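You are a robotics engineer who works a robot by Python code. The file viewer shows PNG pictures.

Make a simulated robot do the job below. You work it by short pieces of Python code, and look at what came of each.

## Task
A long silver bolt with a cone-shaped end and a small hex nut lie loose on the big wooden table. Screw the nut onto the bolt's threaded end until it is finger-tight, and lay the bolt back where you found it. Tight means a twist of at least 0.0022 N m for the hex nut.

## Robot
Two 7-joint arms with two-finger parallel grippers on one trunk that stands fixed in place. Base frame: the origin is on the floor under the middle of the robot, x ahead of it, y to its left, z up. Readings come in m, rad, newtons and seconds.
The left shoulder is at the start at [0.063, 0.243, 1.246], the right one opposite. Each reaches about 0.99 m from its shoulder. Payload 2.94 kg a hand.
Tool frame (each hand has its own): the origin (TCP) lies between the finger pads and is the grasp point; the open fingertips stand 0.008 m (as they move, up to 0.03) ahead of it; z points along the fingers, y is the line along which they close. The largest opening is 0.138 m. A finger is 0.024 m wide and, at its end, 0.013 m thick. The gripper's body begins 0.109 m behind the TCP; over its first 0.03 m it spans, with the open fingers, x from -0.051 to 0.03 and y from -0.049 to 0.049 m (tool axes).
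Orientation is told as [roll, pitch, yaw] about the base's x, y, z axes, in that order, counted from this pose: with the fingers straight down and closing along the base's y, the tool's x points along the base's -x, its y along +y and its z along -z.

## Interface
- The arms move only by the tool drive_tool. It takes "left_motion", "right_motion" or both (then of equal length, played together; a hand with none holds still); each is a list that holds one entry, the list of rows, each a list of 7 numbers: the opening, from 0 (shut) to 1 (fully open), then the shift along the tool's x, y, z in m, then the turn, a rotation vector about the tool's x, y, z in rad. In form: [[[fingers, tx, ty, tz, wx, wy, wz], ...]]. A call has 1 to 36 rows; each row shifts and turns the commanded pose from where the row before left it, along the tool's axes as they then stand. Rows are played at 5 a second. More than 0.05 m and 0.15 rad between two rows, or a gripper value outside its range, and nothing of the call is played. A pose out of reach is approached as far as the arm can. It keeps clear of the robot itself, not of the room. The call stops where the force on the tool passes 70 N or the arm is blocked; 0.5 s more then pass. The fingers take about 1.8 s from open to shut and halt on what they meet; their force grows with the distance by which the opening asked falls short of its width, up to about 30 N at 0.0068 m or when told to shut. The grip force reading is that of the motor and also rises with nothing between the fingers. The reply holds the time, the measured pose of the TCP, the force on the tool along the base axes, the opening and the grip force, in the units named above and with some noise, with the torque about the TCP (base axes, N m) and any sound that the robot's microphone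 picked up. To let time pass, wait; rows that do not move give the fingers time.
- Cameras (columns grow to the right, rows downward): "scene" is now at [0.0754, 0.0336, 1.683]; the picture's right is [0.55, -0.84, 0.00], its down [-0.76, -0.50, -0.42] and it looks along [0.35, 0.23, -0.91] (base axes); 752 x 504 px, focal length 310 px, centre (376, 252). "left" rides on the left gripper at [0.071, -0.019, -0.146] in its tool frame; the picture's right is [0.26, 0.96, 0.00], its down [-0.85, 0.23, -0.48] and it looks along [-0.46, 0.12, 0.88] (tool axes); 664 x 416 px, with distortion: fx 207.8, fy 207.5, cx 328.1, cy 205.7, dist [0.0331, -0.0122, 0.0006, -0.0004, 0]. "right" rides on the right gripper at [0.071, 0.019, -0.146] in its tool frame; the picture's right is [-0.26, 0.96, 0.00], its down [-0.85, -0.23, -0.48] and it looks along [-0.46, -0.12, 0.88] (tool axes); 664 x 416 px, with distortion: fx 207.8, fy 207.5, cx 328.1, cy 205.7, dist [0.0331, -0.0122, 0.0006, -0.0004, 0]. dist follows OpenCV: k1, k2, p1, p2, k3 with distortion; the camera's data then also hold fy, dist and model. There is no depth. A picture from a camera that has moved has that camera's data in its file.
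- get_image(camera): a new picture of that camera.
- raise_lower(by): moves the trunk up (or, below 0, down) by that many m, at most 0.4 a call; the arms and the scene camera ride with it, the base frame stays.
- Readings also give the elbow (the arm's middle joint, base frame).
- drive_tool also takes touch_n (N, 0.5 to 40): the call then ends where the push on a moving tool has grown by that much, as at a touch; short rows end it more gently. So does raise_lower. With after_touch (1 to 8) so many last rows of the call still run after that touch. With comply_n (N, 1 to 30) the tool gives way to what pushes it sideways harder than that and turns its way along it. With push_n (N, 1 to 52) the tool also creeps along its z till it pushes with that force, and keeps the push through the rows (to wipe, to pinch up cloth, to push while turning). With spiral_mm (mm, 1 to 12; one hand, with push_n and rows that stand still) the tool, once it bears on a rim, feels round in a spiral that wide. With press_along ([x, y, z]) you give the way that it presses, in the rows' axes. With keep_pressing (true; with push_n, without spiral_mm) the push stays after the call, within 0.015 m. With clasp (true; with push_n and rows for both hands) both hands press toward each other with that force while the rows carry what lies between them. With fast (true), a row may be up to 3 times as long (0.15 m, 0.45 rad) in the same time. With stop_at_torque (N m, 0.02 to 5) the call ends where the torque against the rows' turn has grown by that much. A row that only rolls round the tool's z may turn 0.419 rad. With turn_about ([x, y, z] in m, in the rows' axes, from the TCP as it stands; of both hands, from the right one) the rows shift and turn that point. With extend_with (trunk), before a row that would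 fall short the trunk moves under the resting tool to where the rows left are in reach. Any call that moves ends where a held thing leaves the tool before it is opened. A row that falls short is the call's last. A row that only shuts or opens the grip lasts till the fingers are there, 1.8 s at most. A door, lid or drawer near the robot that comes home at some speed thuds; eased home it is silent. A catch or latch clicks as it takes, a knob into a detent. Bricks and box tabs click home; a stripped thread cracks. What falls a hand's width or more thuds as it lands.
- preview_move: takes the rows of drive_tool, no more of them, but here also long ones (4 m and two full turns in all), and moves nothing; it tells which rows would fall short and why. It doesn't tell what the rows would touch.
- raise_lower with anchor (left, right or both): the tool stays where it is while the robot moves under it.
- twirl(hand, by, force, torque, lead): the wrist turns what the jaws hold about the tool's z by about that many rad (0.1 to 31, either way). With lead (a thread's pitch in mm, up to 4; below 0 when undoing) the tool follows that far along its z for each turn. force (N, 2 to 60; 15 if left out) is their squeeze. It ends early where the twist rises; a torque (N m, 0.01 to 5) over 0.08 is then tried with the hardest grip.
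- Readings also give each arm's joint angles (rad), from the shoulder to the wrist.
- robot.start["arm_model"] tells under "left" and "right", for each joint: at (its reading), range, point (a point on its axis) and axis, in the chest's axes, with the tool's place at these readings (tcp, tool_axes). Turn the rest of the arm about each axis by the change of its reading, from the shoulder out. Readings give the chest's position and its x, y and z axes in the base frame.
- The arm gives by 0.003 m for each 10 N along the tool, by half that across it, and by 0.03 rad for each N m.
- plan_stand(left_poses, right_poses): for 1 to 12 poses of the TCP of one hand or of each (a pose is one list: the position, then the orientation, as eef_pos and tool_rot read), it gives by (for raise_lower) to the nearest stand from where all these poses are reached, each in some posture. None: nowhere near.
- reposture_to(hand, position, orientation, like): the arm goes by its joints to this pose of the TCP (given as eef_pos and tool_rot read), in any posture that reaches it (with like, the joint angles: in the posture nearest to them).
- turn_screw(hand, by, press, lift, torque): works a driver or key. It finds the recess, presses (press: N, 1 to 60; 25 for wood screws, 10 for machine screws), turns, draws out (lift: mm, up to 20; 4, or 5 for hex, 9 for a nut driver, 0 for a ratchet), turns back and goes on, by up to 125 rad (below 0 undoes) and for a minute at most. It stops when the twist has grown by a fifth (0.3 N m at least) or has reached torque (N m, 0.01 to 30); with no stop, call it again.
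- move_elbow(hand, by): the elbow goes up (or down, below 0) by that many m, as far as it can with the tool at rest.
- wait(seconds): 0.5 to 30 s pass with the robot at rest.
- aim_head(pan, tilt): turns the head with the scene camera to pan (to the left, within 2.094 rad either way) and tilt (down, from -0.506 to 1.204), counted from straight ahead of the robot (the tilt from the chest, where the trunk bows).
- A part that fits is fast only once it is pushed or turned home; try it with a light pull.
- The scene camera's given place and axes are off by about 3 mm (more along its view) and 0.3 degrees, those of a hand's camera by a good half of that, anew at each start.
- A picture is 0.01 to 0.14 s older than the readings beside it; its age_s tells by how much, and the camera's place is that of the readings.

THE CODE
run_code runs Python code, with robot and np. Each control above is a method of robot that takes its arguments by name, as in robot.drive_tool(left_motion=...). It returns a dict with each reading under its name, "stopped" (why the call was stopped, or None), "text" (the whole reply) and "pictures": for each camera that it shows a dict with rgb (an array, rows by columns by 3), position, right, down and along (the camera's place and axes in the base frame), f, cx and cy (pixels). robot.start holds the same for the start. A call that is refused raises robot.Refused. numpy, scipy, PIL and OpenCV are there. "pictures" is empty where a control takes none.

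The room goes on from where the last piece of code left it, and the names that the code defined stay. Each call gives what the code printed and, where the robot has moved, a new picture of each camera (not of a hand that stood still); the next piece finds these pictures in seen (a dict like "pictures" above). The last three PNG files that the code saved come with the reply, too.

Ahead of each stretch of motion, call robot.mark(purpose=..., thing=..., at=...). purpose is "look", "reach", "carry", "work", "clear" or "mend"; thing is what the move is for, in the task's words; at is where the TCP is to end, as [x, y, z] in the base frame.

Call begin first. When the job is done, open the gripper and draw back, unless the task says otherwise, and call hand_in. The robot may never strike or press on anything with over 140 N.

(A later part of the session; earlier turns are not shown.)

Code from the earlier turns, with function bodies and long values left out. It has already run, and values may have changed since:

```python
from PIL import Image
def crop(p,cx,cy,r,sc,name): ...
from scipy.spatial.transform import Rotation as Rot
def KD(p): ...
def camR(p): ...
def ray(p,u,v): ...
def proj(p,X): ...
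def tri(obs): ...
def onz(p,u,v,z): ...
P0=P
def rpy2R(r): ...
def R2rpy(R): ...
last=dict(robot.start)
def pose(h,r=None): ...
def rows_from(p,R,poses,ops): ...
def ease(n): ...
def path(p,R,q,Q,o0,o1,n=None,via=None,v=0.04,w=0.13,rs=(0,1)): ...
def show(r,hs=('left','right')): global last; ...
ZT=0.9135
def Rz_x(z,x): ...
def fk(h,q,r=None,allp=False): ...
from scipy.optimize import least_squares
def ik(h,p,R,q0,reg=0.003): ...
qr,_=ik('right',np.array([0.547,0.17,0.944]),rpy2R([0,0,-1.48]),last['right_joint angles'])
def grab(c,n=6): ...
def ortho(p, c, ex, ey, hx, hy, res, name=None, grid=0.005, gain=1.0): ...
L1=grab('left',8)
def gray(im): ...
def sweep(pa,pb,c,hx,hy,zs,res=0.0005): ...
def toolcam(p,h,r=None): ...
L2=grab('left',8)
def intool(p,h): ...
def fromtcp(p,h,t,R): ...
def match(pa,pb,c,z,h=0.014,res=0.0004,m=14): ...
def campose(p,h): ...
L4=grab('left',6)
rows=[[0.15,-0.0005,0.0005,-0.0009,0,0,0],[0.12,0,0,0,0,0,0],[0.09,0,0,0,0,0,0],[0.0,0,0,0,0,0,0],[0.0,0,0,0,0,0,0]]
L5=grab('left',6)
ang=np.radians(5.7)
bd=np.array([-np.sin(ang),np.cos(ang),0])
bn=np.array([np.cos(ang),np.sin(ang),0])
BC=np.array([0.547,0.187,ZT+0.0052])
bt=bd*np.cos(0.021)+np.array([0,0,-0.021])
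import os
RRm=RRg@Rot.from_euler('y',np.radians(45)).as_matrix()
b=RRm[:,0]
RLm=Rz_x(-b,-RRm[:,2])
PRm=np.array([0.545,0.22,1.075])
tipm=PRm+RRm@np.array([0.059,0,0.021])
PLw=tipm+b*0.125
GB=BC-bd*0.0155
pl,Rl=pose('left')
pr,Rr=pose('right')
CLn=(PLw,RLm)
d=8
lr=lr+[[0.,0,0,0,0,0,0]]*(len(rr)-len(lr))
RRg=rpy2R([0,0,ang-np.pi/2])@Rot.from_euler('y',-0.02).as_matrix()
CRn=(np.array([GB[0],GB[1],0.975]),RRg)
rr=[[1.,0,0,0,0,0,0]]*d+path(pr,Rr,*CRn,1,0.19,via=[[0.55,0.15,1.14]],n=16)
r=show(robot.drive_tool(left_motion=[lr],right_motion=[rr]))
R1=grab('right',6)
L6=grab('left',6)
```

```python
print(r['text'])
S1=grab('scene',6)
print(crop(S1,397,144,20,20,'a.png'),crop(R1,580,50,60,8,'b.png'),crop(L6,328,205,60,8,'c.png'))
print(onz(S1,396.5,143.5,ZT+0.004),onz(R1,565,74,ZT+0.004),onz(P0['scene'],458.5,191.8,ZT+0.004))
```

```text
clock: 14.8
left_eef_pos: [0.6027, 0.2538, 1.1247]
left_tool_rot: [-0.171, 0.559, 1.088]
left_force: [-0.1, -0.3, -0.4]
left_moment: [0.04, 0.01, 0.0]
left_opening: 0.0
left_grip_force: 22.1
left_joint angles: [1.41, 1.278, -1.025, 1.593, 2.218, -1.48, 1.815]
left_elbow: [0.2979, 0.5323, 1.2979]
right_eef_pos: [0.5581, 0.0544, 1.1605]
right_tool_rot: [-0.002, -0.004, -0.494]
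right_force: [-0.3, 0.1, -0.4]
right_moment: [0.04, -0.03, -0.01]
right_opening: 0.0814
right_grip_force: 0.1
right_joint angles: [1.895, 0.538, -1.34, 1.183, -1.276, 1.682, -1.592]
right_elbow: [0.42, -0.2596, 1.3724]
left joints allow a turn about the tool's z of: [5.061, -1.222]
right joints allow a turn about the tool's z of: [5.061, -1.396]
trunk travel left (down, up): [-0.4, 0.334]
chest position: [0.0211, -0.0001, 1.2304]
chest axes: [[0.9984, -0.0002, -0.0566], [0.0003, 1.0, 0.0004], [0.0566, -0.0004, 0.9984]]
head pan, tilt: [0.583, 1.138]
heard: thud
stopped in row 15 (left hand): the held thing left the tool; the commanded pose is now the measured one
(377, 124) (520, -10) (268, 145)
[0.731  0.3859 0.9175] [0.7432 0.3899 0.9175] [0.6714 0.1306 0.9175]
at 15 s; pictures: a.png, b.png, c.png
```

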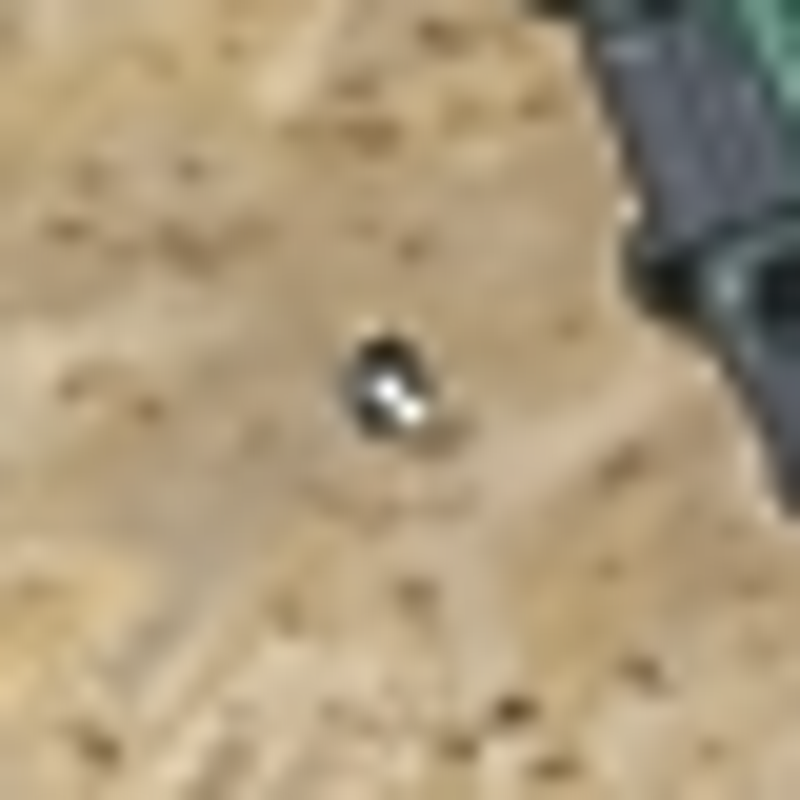

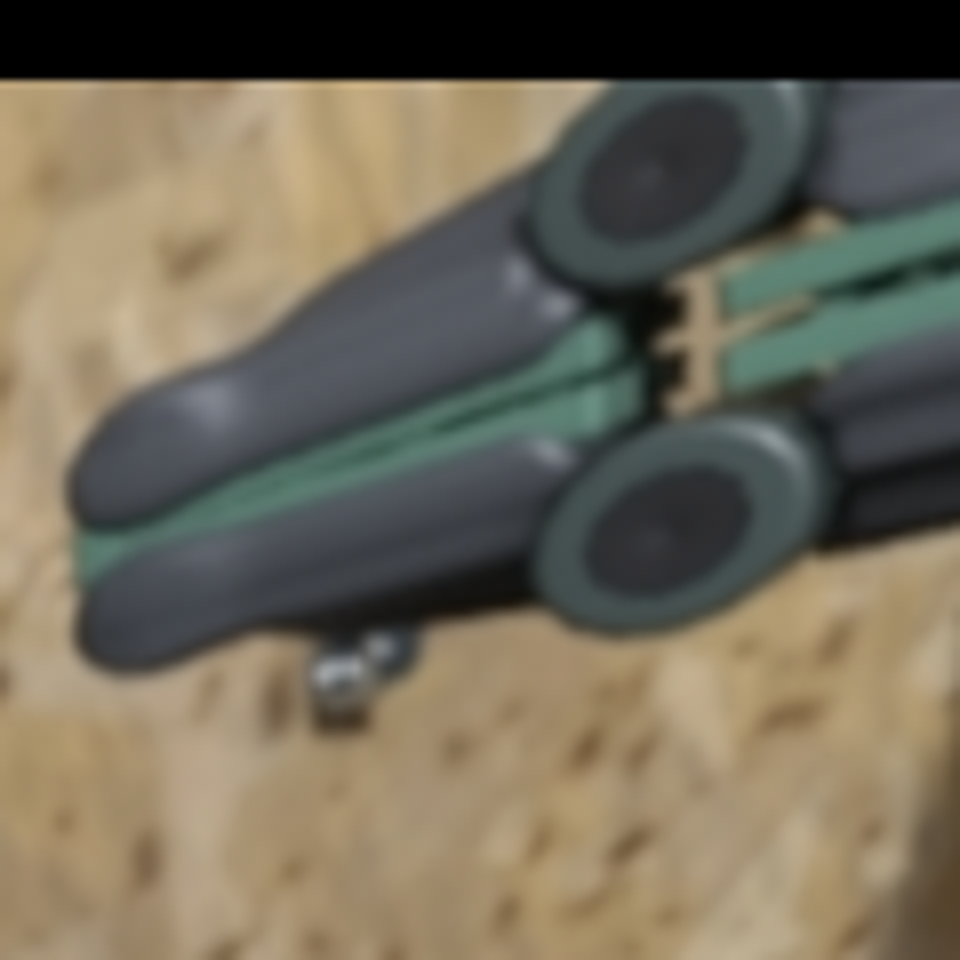

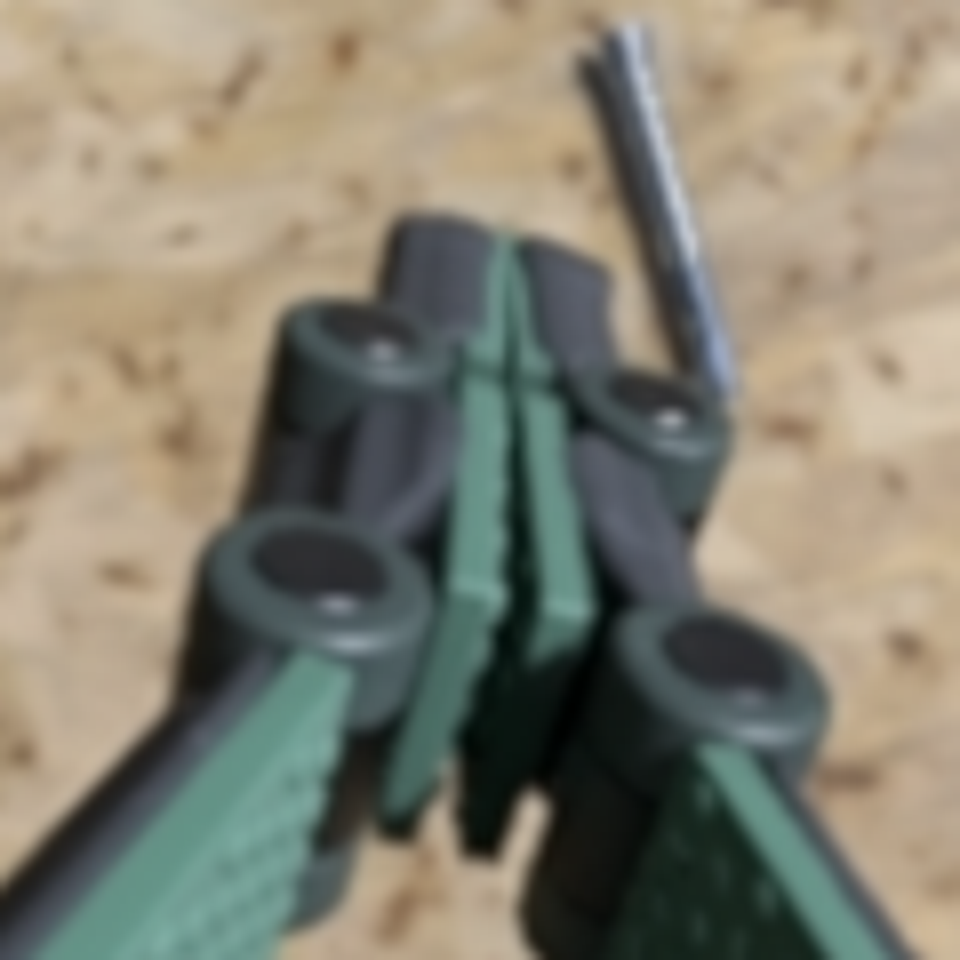

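```python
pl,Rl=pose('left');pr,Rr=pose('right')
CLn=(np.array([0.742,0.387,0.968]),rpy2R([0,0,1.1]))
lr=path(pl,Rl,*CLn,0.05,0.2,via=[[0.725,0.37,1.07]],n=12);rr=path(pr,Rr,*CRn,0.59,0.19,via=[[0.55,0.155,1.08]],n=12)
for a in (np.array(lr),np.array(rr)): print(np.linalg.norm(a[:,1:4],axis=1).max(),np.linalg.norm(a[:,4:],axis=1).max())
pv=robot.preview_move(left_motion=[lr],right_motion=[rr])['text'];print(pv)
assert 'every row' in pv
robot.mark(purpose='mend',thing='hex nut',at=[0.742,0.387,0.94])
r=show(robot.drive_tool(left_motion=[lr],right_motion=[rr]));CL=CLn;CR=CRn
R2=grab('right',6);L7=grab('left',6)
print(campose(R2,'right')[0],campose(L7,'left')[0])
ortho(R2,BC,bt,bn,0.06,0.03,0.0001,'a.png',gain=1.2)
ortho(intool(L7,'left'),[0,0,campose(L7,'left')[0][2]-ZT-0.007],[0,1,0],[-1,0,0],0.025,0.02,0.00005,'b.png',gain=1.2)
```

```text
0.034229282462809575 0.07545241884892942
0.028864249059758953 0.12648626659255746
every row is in reach
t 18.5 stopped: None
  left eef_pos=[0.7398, 0.3881, 0.9666] tool_rot=[0.001, -0.003, 1.102] force=[-0.3, 0.5, -0.5] moment=[-0.01, -0.02, 0.03] opening=0.0276 grip_force=0.1 joint angles=[1.426, 0.911, -1.299, 1.035, 1.623, -1.503, 1.513]
  right eef_pos=[0.5484, 0.1729, 0.9753] tool_rot=[-0.001, -0.022, -1.475] force=[0.6, 0.2, 0.0] moment=[0.01, -0.01, 0.02] opening=0.0265 grip_force=0.1 joint angles=[1.768, 0.173, -1.513, 0.956, -1.354, 1.433, -0.559]
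[0.5483 0.172  0.9761] [0.7408 0.3868 0.9679]
at 18 s; pictures: scene, right, left, a.png, b.png
```

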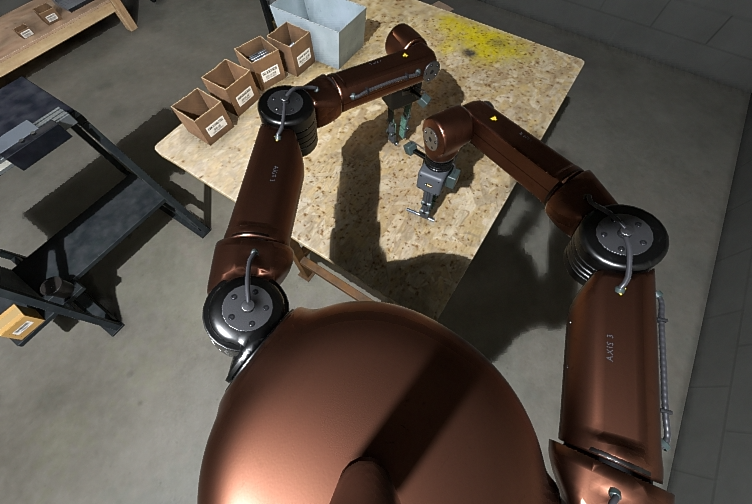

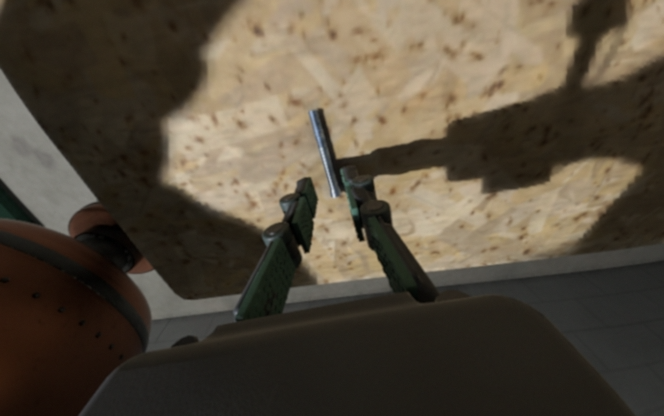

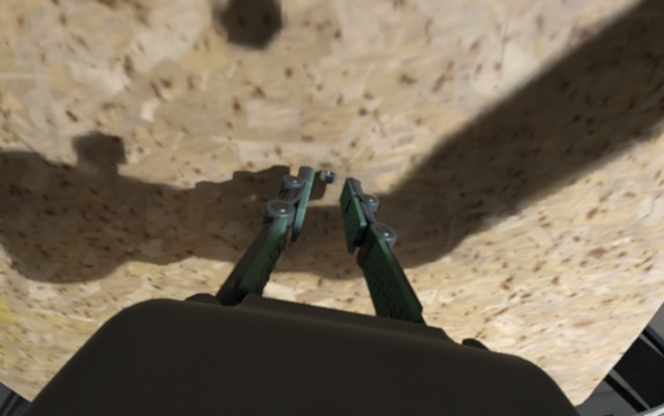

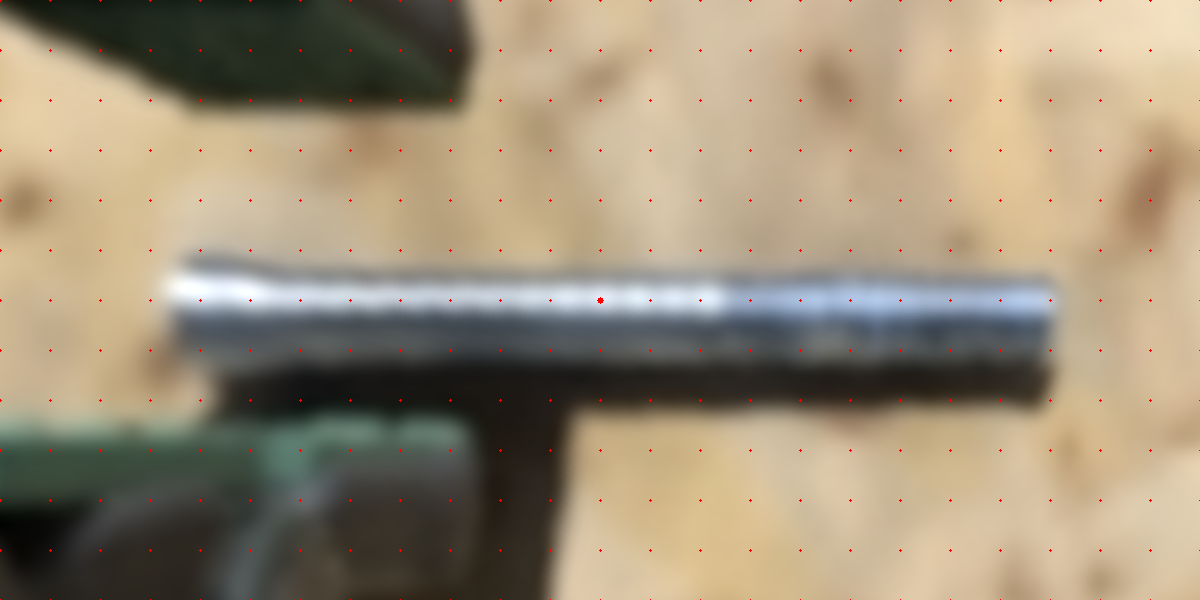

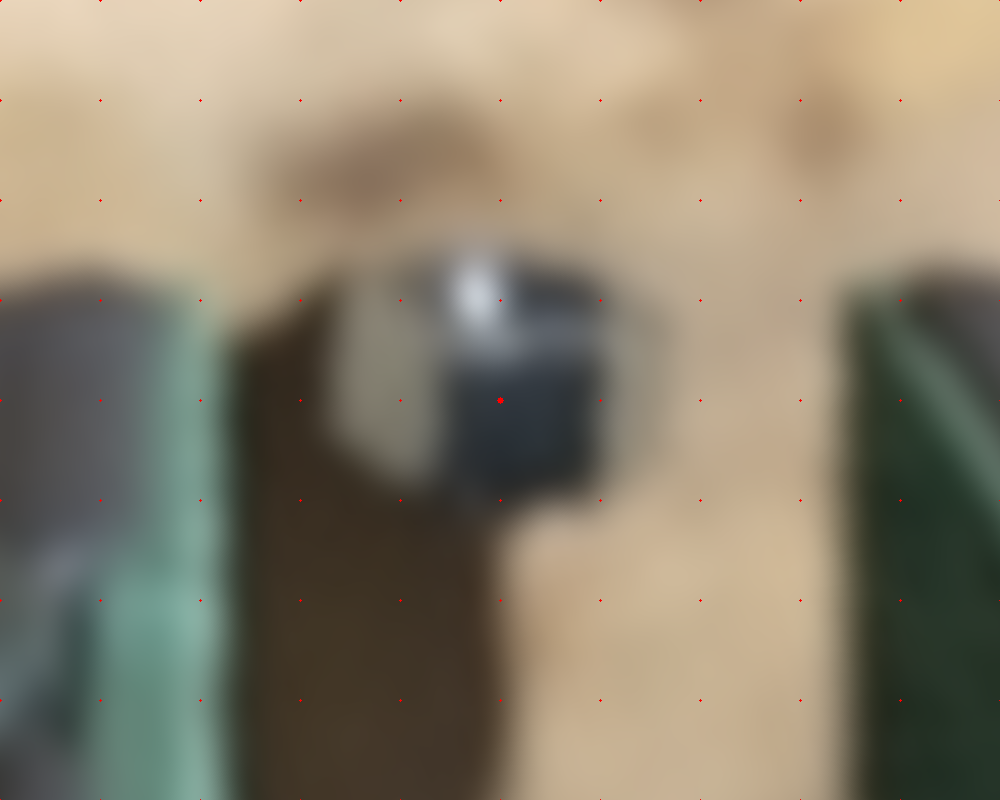

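```python
def pnp(ref,p,h,xs,ys,thr=0.85):
    W=[];U=[]
    for x in xs:
        for y in ys:
            X=np.array([x,y,ZT]);uv=proj(p,X)[0]
            if not(25<uv[0]<640 and 25<uv[1]<290): continue
            s,dx,dy=match(ref,p,(x,y),ZT,h=0.016,res=0.0005,m=12)
            if s>thr and max(abs(dx),abs(dy))<0.005: W.append(X+[dx,dy,0]);U.append(uv)
    W=np.array(W);U=np.array(U)
    def mk(x):
        q=dict(p);q['position']=p['position']+x[:3];D=Rot.from_rotvec(x[3:]).as_matrix()
        for k in('right','down','along'):q[k]=D@p[k]
        return q
    s=least_squares(lambda x:(proj(mk(x),W)-U).ravel(),np.zeros(6),loss='soft_l1',f_scale=0.2,x_scale=1e-3)
    q=mk(s.x);print(len(W),'rms',np.median(abs(s.fun)).round(3),'d',(s.x*1e3).round(1),'tcp',campose(q,h)[0],'given',campose(p,h)[0]);return q
xs=np.arange(0.42,0.9,0.02);ys=np.arange(0.03,0.65,0.02)
for p,h in[(L1,'left'),(L2,'left'),(L4,'left'),(L5,'left'),(L7,'left'),(R2,'right')]: pnp(P0['left'],p,h,xs,ys,0.9)
zt=campose(L7,'left')[0][2]-ZT
ortho(intool(L7,'left'),[0,0,zt-0.0143],[0,1,0],[-1,0,0],0.02,0.015,0.00004,'b.png',gain=1.5)
```

```text
159 rms 0.072 d [ 1.6 -0.3  1.8 -0.9  1.4  1. ] tcp [0.6808 0.1275 0.9913] given [0.6795 0.1278 0.9896]
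123 rms 0.076 d [ 1.4 -0.3  0.7  0.9  1.8  0.5] tcp [0.6806 0.1293 0.9523] given [0.6794 0.1294 0.9517]
106 rms 0.089 d [ 1.8 -0.8  1.6  1.5  0.7  0.4] tcp [0.6821 0.128  0.9403] given [0.6805 0.1285 0.9388]
107 rms 0.077 d [ 1.  -0.9  2.1  0.9  1.7  1.6] tcp [0.6822 0.1282 0.9411] given [0.6815 0.1288 0.9391]
112 rms 0.11 d [-1.4  0.8  0.   0.2  1.1 -1.9] tcp [0.7394 0.3876 0.9679] given [0.7408 0.3868 0.9679]
80 rms 0.081 d [-0.4 -2.2  0.6 -4.   0.6  4. ] tcp [0.5481 0.1691 0.977 ] given [0.5483 0.172  0.9761]
at 18 s; pictures: b.png
```

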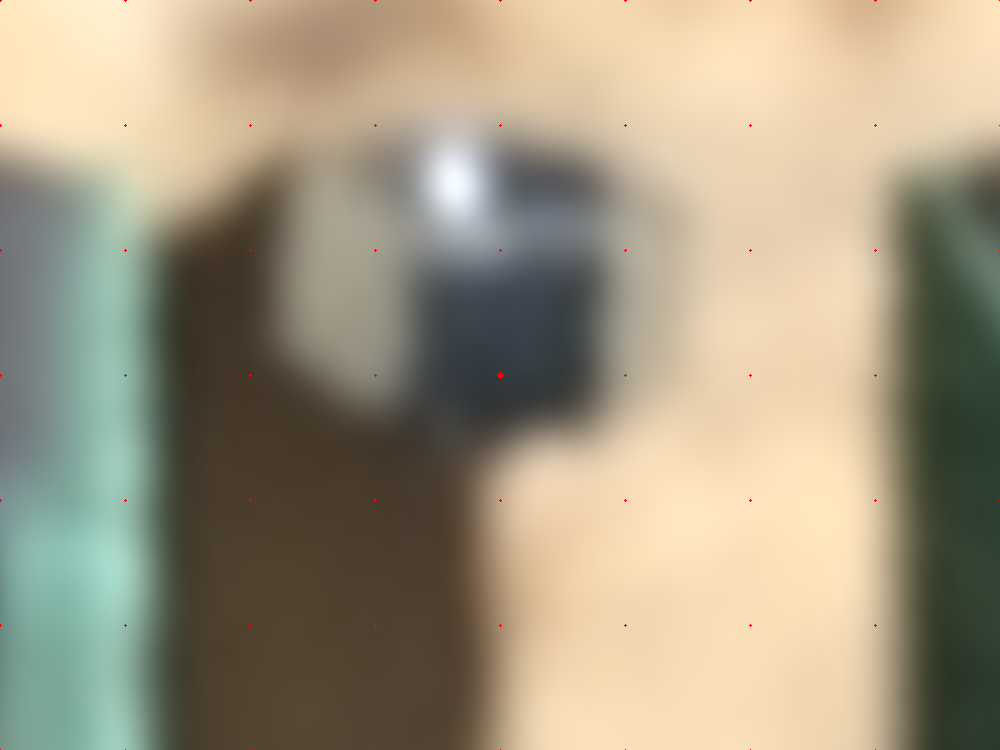

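```python
robot.mark(purpose='mend',thing='hex nut',at=[0.743,0.394,0.951])
pts=np.array([[0,0,0],[-.003,0,.0005],[-.009,0,.002],[-.015,0,.0045],[-.019,0,.008],[-.021,0,.012],[-.0215,0,.0148],[-.021,0,.0158],[-.0195,0,.0158]]+[[-.0195+.0015*i,0.0001*i,.0158] for i in range(1,10)])
ops=[0.16,0.12,0.08,0.04]+[0.01]*20
rows=[[ops[i],*map(float,dd),0,0,0] for i,dd in enumerate(np.diff(pts,axis=0))]
r=show(robot.drive_tool(left_motion=[rows]),['left']);print(r.get('heard'))
L8=grab('left',6);q=pnp(P0['left'],L8,'left',xs,ys,0.9)
ortho(intool(L8,'left'),[0,0,0.0255+0.0118-0.007],[0,1,0],[-1,0,0],0.03,0.04,0.00008,'b.png',gain=1.4)
```

```text
t 22.1 stopped: None
  left eef_pos=[0.7451, 0.394, 0.9522] tool_rot=[0.003, -0.001, 1.102] force=[0.2, -0.2, -0.6] moment=[-0.03, 0.0, 0.0] opening=0.0 grip_force=23.8 joint angles=[1.405, 0.883, -1.292, 0.981, 1.609, -1.489, 1.478]
None
104 rms 0.103 d [-1.2 -0.3  1.   0.1  2.  -0.5] tcp [0.7435 0.3927 0.9524] given [0.7449 0.393  0.9515]
at 22 s; pictures: scene, left, b.png
```

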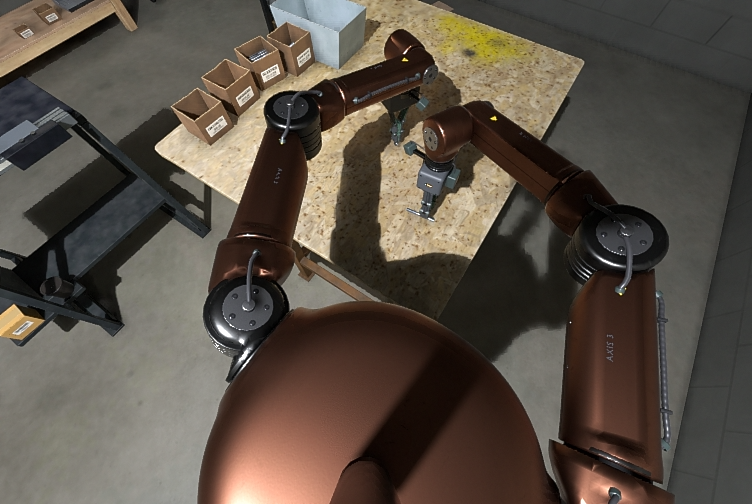

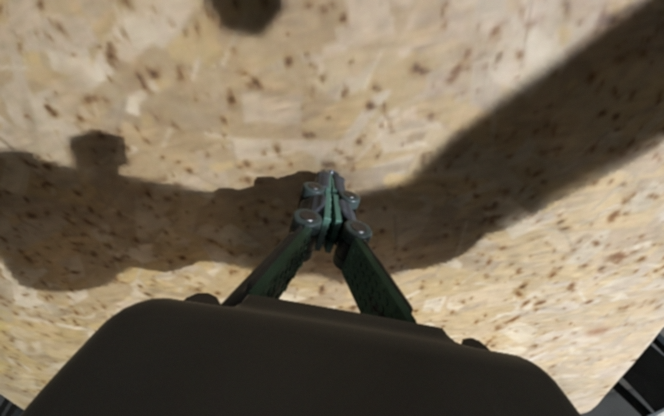

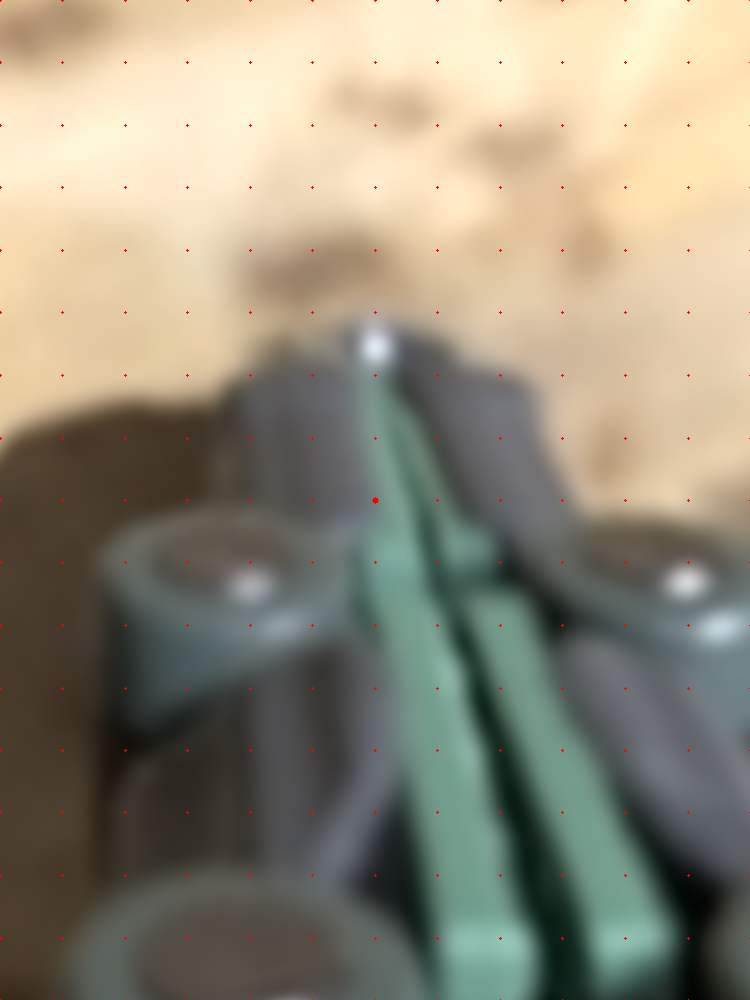

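```python
def tile(ims,name,ax=1,gain=1.0):
    Image.fromarray(np.concatenate(ims,ax)).save(name)
def og(p,c,ex,ey,hx,hy,res,gain=1.0,grid=0.005):
    ortho(p,c,ex,ey,hx,hy,res,'/tmp/_t.bmp',grid,gain);return np.array(Image.open('/tmp/_t.bmp'))
A=[og(intool(P0['left'],'left'),[0,y,0],[1,0,0],[0,0,-1],0.02,0.04,0.000125,g) for y,g in((-0.069,1.6),(0.069,3))]
A+=[og(intool(P0['right'],'right'),[0,y,0],[1,0,0],[0,0,-1],0.02,0.04,0.000125,g) for y,g in((-0.069,2),(0.069,2))]
tile(A,'a.png')
A=[og(intool(R1,'right'),[0,y,0],[1,0,0],[0,0,-1],0.02,0.04,0.000125,g) for y,g in((-0.0407,2),(0.0407,1.5))]
A+=[og(intool(L7,'left'),[0,0.0138,0],[1,0,0],[0,0,-1],0.02,0.04,0.000125,2),og(intool(R2,'right'),[0,-0.0132,0],[1,0,0],[0,0,-1],0.02,0.04,0.000125,2)]
tile(A,'b.png')
t,R=campose(L6,'left')
ortho(R1,t+R[:,0]*0.012,R[:,2],R[:,1],0.05,0.03,0.0001,'c.png',gain=1.5)
```

```text
at 22 s; pictures: a.png, b.png, c.png
```

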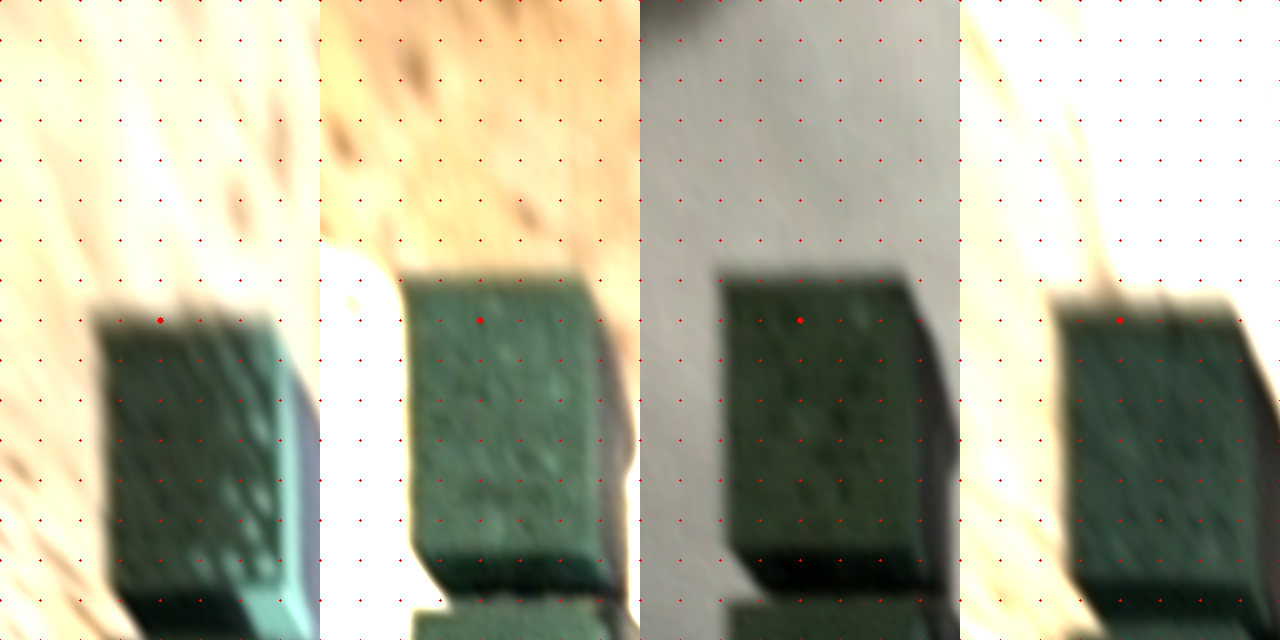

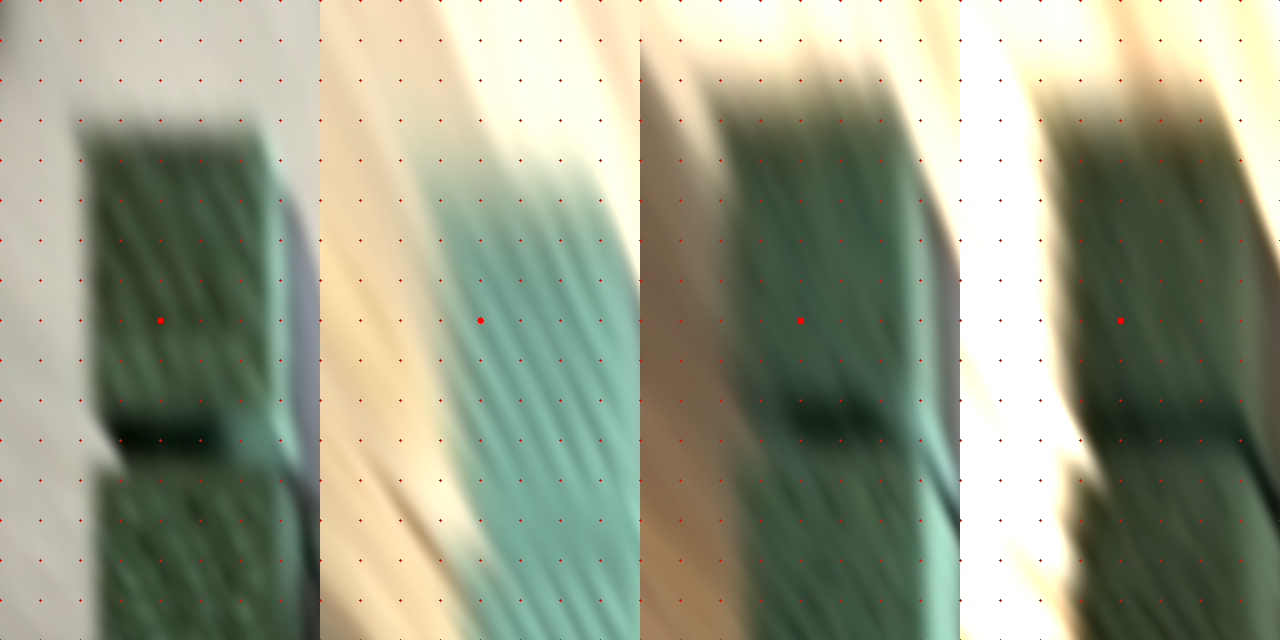

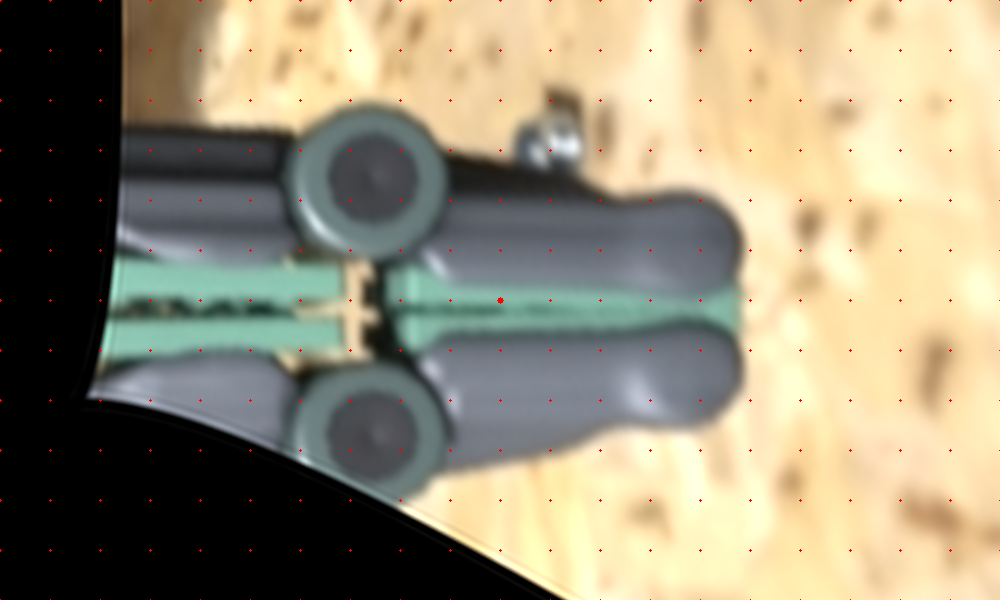

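```python
pts=np.array([[0,0,0],[-.003,0,-.0004],[-.008,0,-.0004],[-.013,0,0],[-.0145,0,.0018],[-.014,0,.0028]]+[[-.014+.0015*i,0,.0028] for i in range(1,10)])
rows=[[0.02,*map(float,dd),0,0,0] for i,dd in enumerate(np.diff(pts,axis=0))]
r=show(robot.drive_tool(left_motion=[rows]),['left']);print(r.get('heard'))
L9=grab('left',6);q=pnp(P0['left'],L9,'left',xs,ys,0.9)
ortho(intool(L9,'left'),[0,0,0.0255+0.009-0.007],[0,1,0],[-1,0,0],0.03,0.04,0.00008,'b.png',gain=1.4)
```

```text
t 25.5 stopped: None
  left eef_pos=[0.7432, 0.3943, 0.9491] tool_rot=[0.004, 0.002, 1.102] force=[0.5, -0.4, -0.7] moment=[-0.03, 0.03, -0.03] opening=0.0018 grip_force=0.1 joint angles=[1.412, 0.89, -1.318, 0.991, 1.628, -1.475, 1.484]
None
98 rms 0.11 d [-0.5 -0.7  1.1 -0.2  1.8 -1.6] tcp [0.7419 0.3933 0.9494] given [0.7425 0.3941 0.9483]
at 26 s; pictures: scene, left, b.png
```

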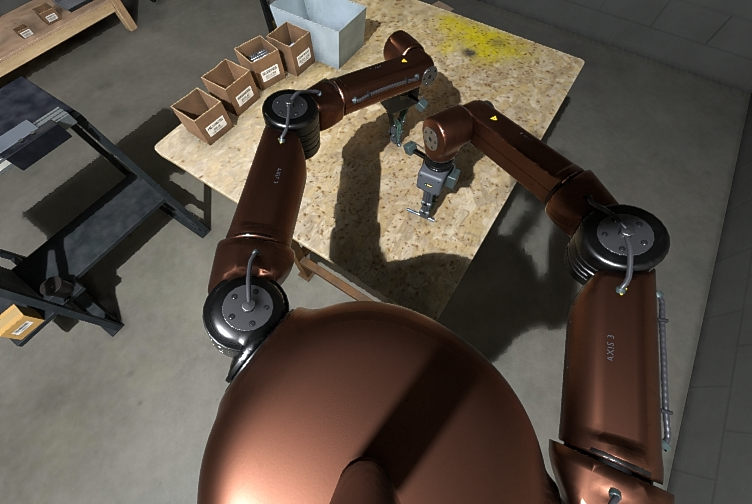

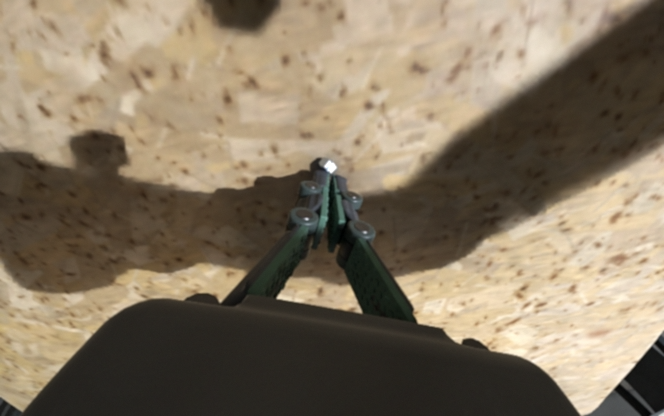

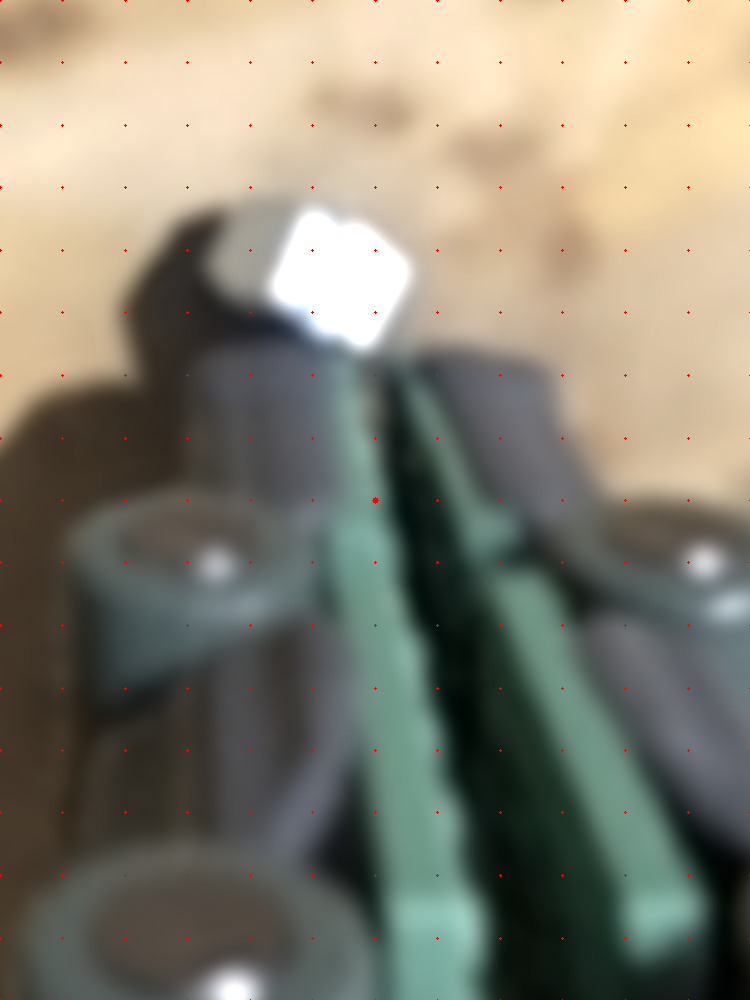

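```python
ortho(intool(L9,'left'),[0.018,-0.004,0.022],[0,1,0],[-1,0,0],0.02,0.015,0.00004,'b.png',gain=1.0)
crop(L9,322,168,20,22,'a.png')
```

```text
at 26 s; pictures: b.png, a.png
```

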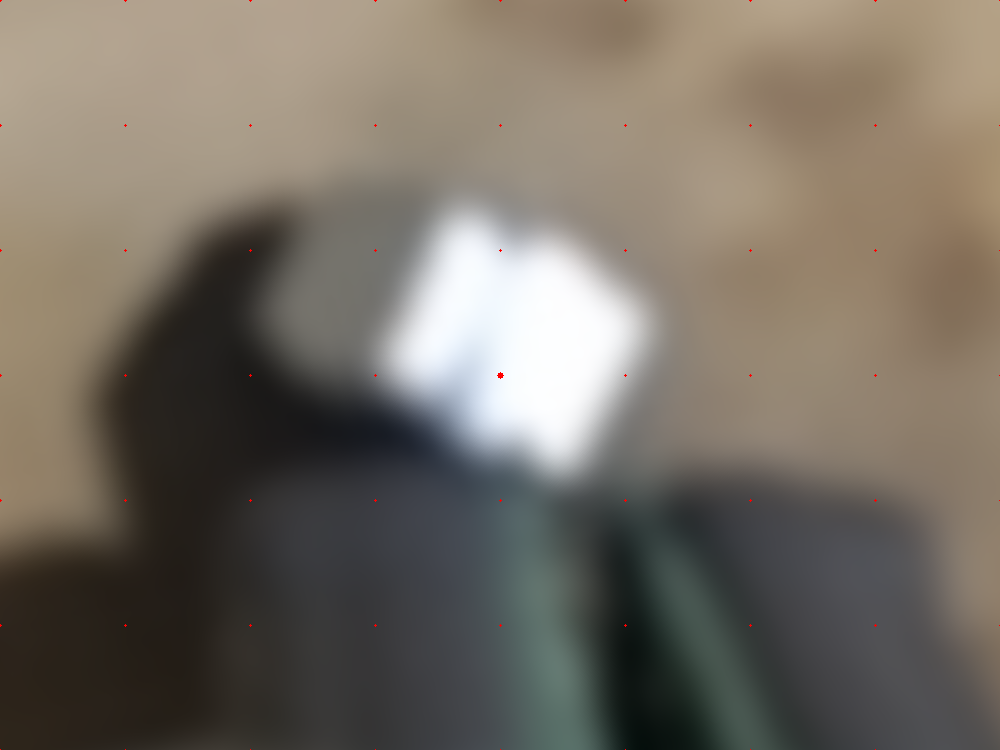

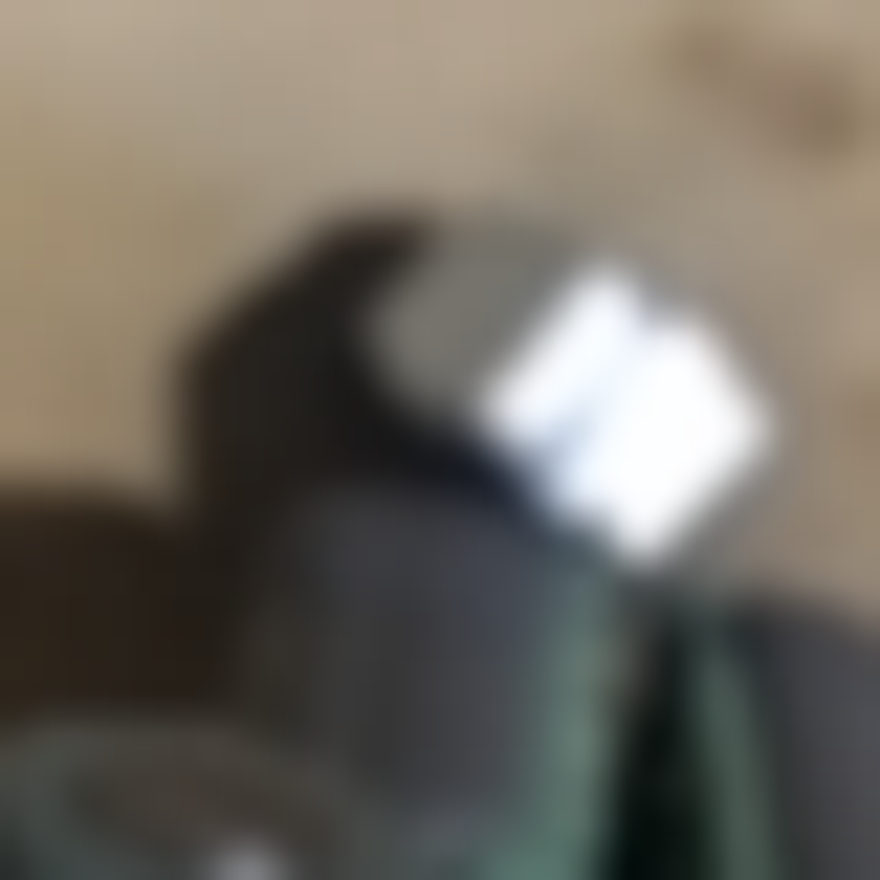

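```python
rows=[[0.02,0.002,0.0002,-0.0004,0,0,0]]*4
r=show(robot.drive_tool(left_motion=[rows]),['left']);print(r.get('heard'))
L10=grab('left',6);q=pnp(P0['left'],L10,'left',xs,ys,0.9)
ortho(intool(L10,'left'),[0.018,0,0.0255+0.0105-0.007],[0,1,0],[-1,0,0],0.025,0.02,0.00005,'b.png',gain=1.3)
```

```text
t 26.9 stopped: None
  left eef_pos=[0.7395, 0.3876, 0.9491] tool_rot=[0.004, 0.002, 1.102] force=[-0.1, 0.5, 1.1] moment=[0.01, -0.02, 0.0] opening=0.0018 grip_force=0.1 joint angles=[1.412, 0.902, -1.314, 1.03, 1.627, -1.477, 1.51]
None
98 rms 0.106 d [-2.7 -0.3  0.5 -0.1  1.5 -2. ] tcp [0.7386 0.387  0.9507] given [0.7413 0.3874 0.9502]
at 27 s; pictures: scene, left, b.png
```

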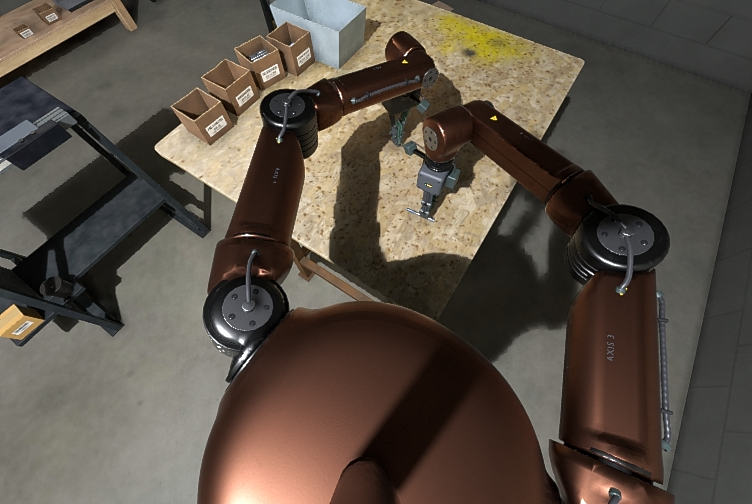

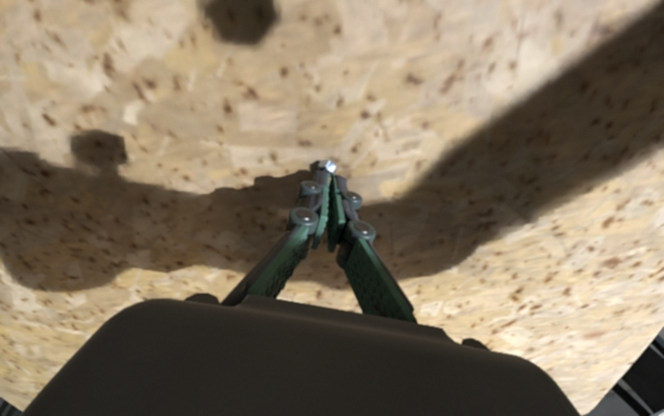

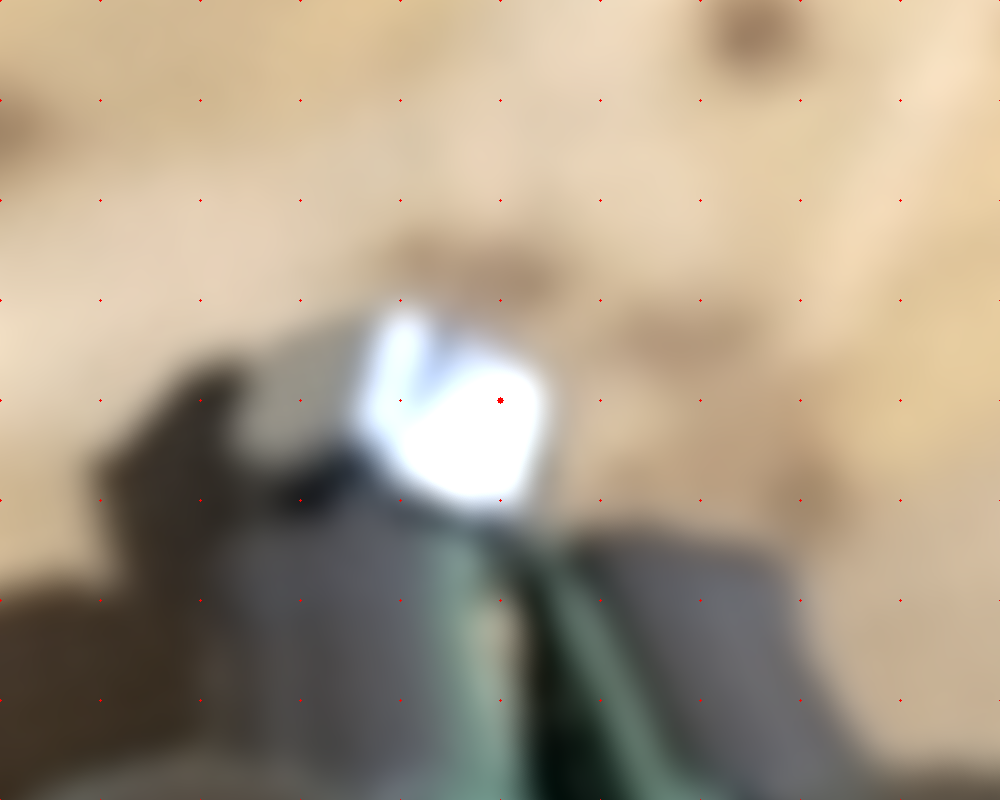

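```python
rows=[[0.02,0.002,0,-0.0018,0,0,0],[0.02,0.003,0,-0.0012,0,0,0],[0.02,0.003,0,-0.0005,0,0,0]]
r=show(robot.drive_tool(left_motion=[rows]),['left']);print(r.get('heard'))
L11=grab('left',6);q=pnp(P0['left'],L11,'left',xs,ys,0.9)
ortho(intool(L11,'left'),[0.018,0,0.0255+0.0135-0.007],[0,1,0],[-1,0,0],0.025,0.02,0.00005,'b.png',gain=1.3)
```

```text
t 28.1 stopped: None
  left eef_pos=[0.7353, 0.3819, 0.9559] tool_rot=[0.004, 0.001, 1.102] force=[0.5, 0.2, -0.2] moment=[-0.01, 0.0, 0.05] opening=0.0018 grip_force=0.1 joint angles=[1.414, 0.916, -1.311, 1.075, 1.625, -1.48, 1.543]
None
80 rms 0.116 d [-1.8  0.3  2.1  0.2  1.8  0.1] tcp [0.7348 0.3798 0.9553] given [0.7368 0.3794 0.9533]
at 28 s; pictures: scene, left, b.png
```

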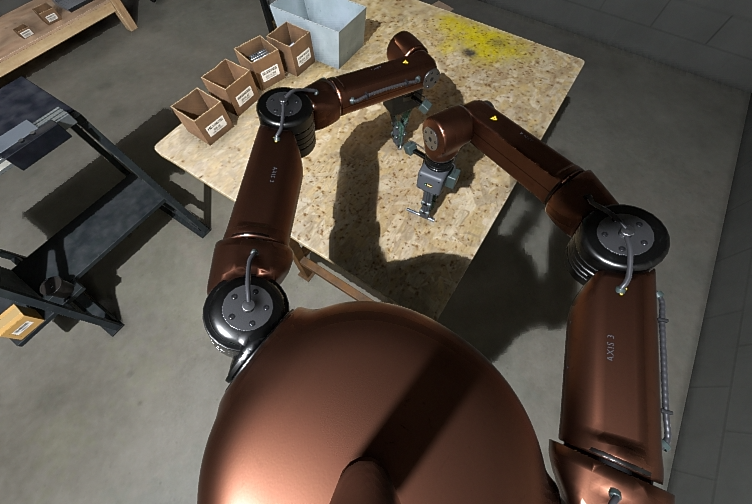

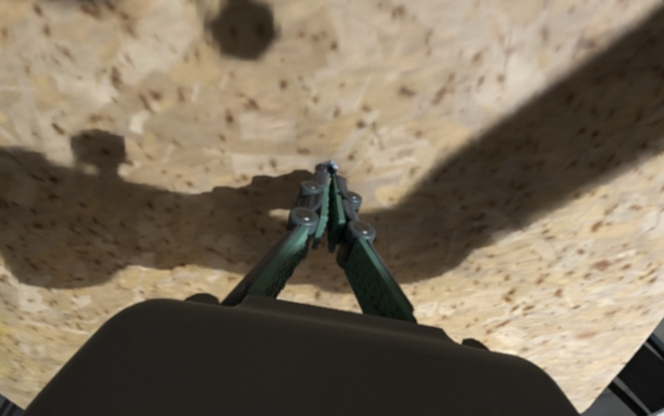

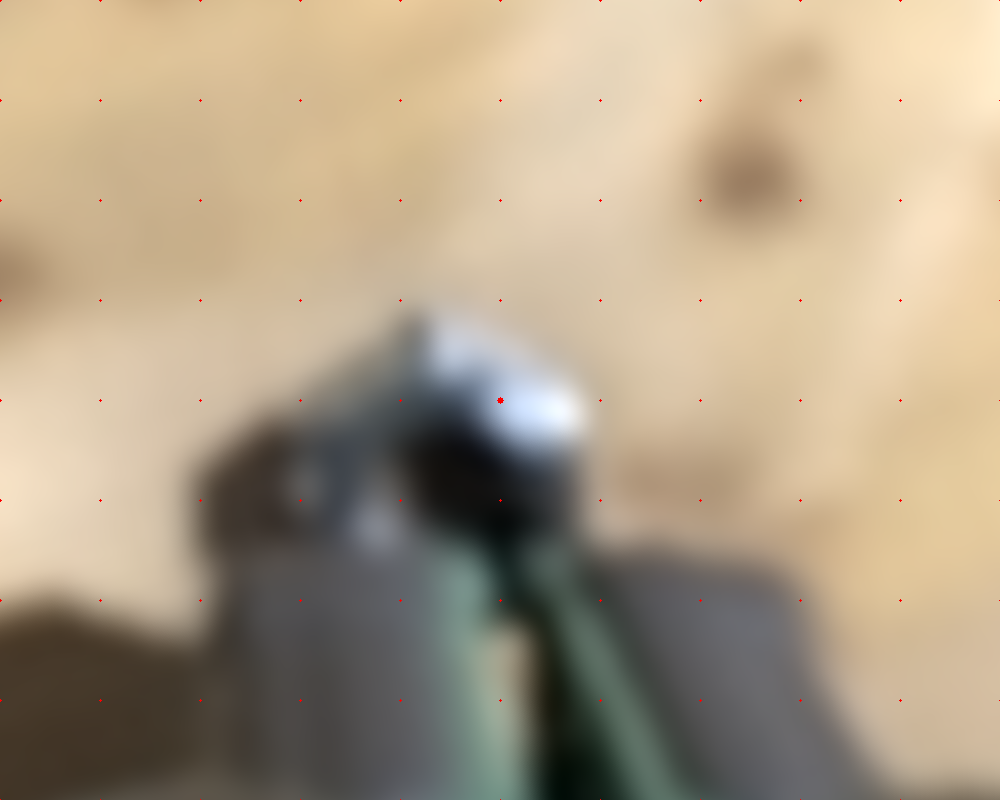

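```python
def trows(d,o0,o1,n,w=(0,0,0)):
    S=np.diff(np.r_[0,ease(n)]);I=np.eye(3)
    return path(np.zeros(3),I,np.array(d,float),Rot.from_rotvec(w).as_matrix(),o0,o1,n=n)
robot.mark(purpose='mend',thing='hex nut',at=[0.732,0.369,0.94])
r=show(robot.drive_tool(left_motion=[trows([0.0118,-0.003,0.006],0.04,0.17,5)]),['left'])
L12=grab('left',6);q=pnp(P0['left'],L12,'left',xs,ys,0.9);h=campose(q,'left')[0][2]-0.9403;print(h)
ortho(intool(L12,'left'),[0,0,0.0255+h-0.007],[0,1,0],[-1,0,0],0.025,0.02,0.00005,'b.png',gain=1.4)
```

```text
t 29.3 stopped: None
  left eef_pos=[0.7329, 0.3691, 0.9474] tool_rot=[0.003, 0.003, 1.104] force=[-0.6, 0.8, -0.5] moment=[-0.01, 0.01, -0.02] opening=0.0233 grip_force=0.0 joint angles=[1.405, 0.915, -1.311, 1.112, 1.618, -1.471, 1.58]
76 rms 0.139 d [-1.4 -0.2  0.8  0.3  3.5  0.1] tcp [0.7319 0.3679 0.949 ] given [0.7338 0.3681 0.9482]
0.008659569327616023
at 29 s; pictures: scene, left, b.png
```

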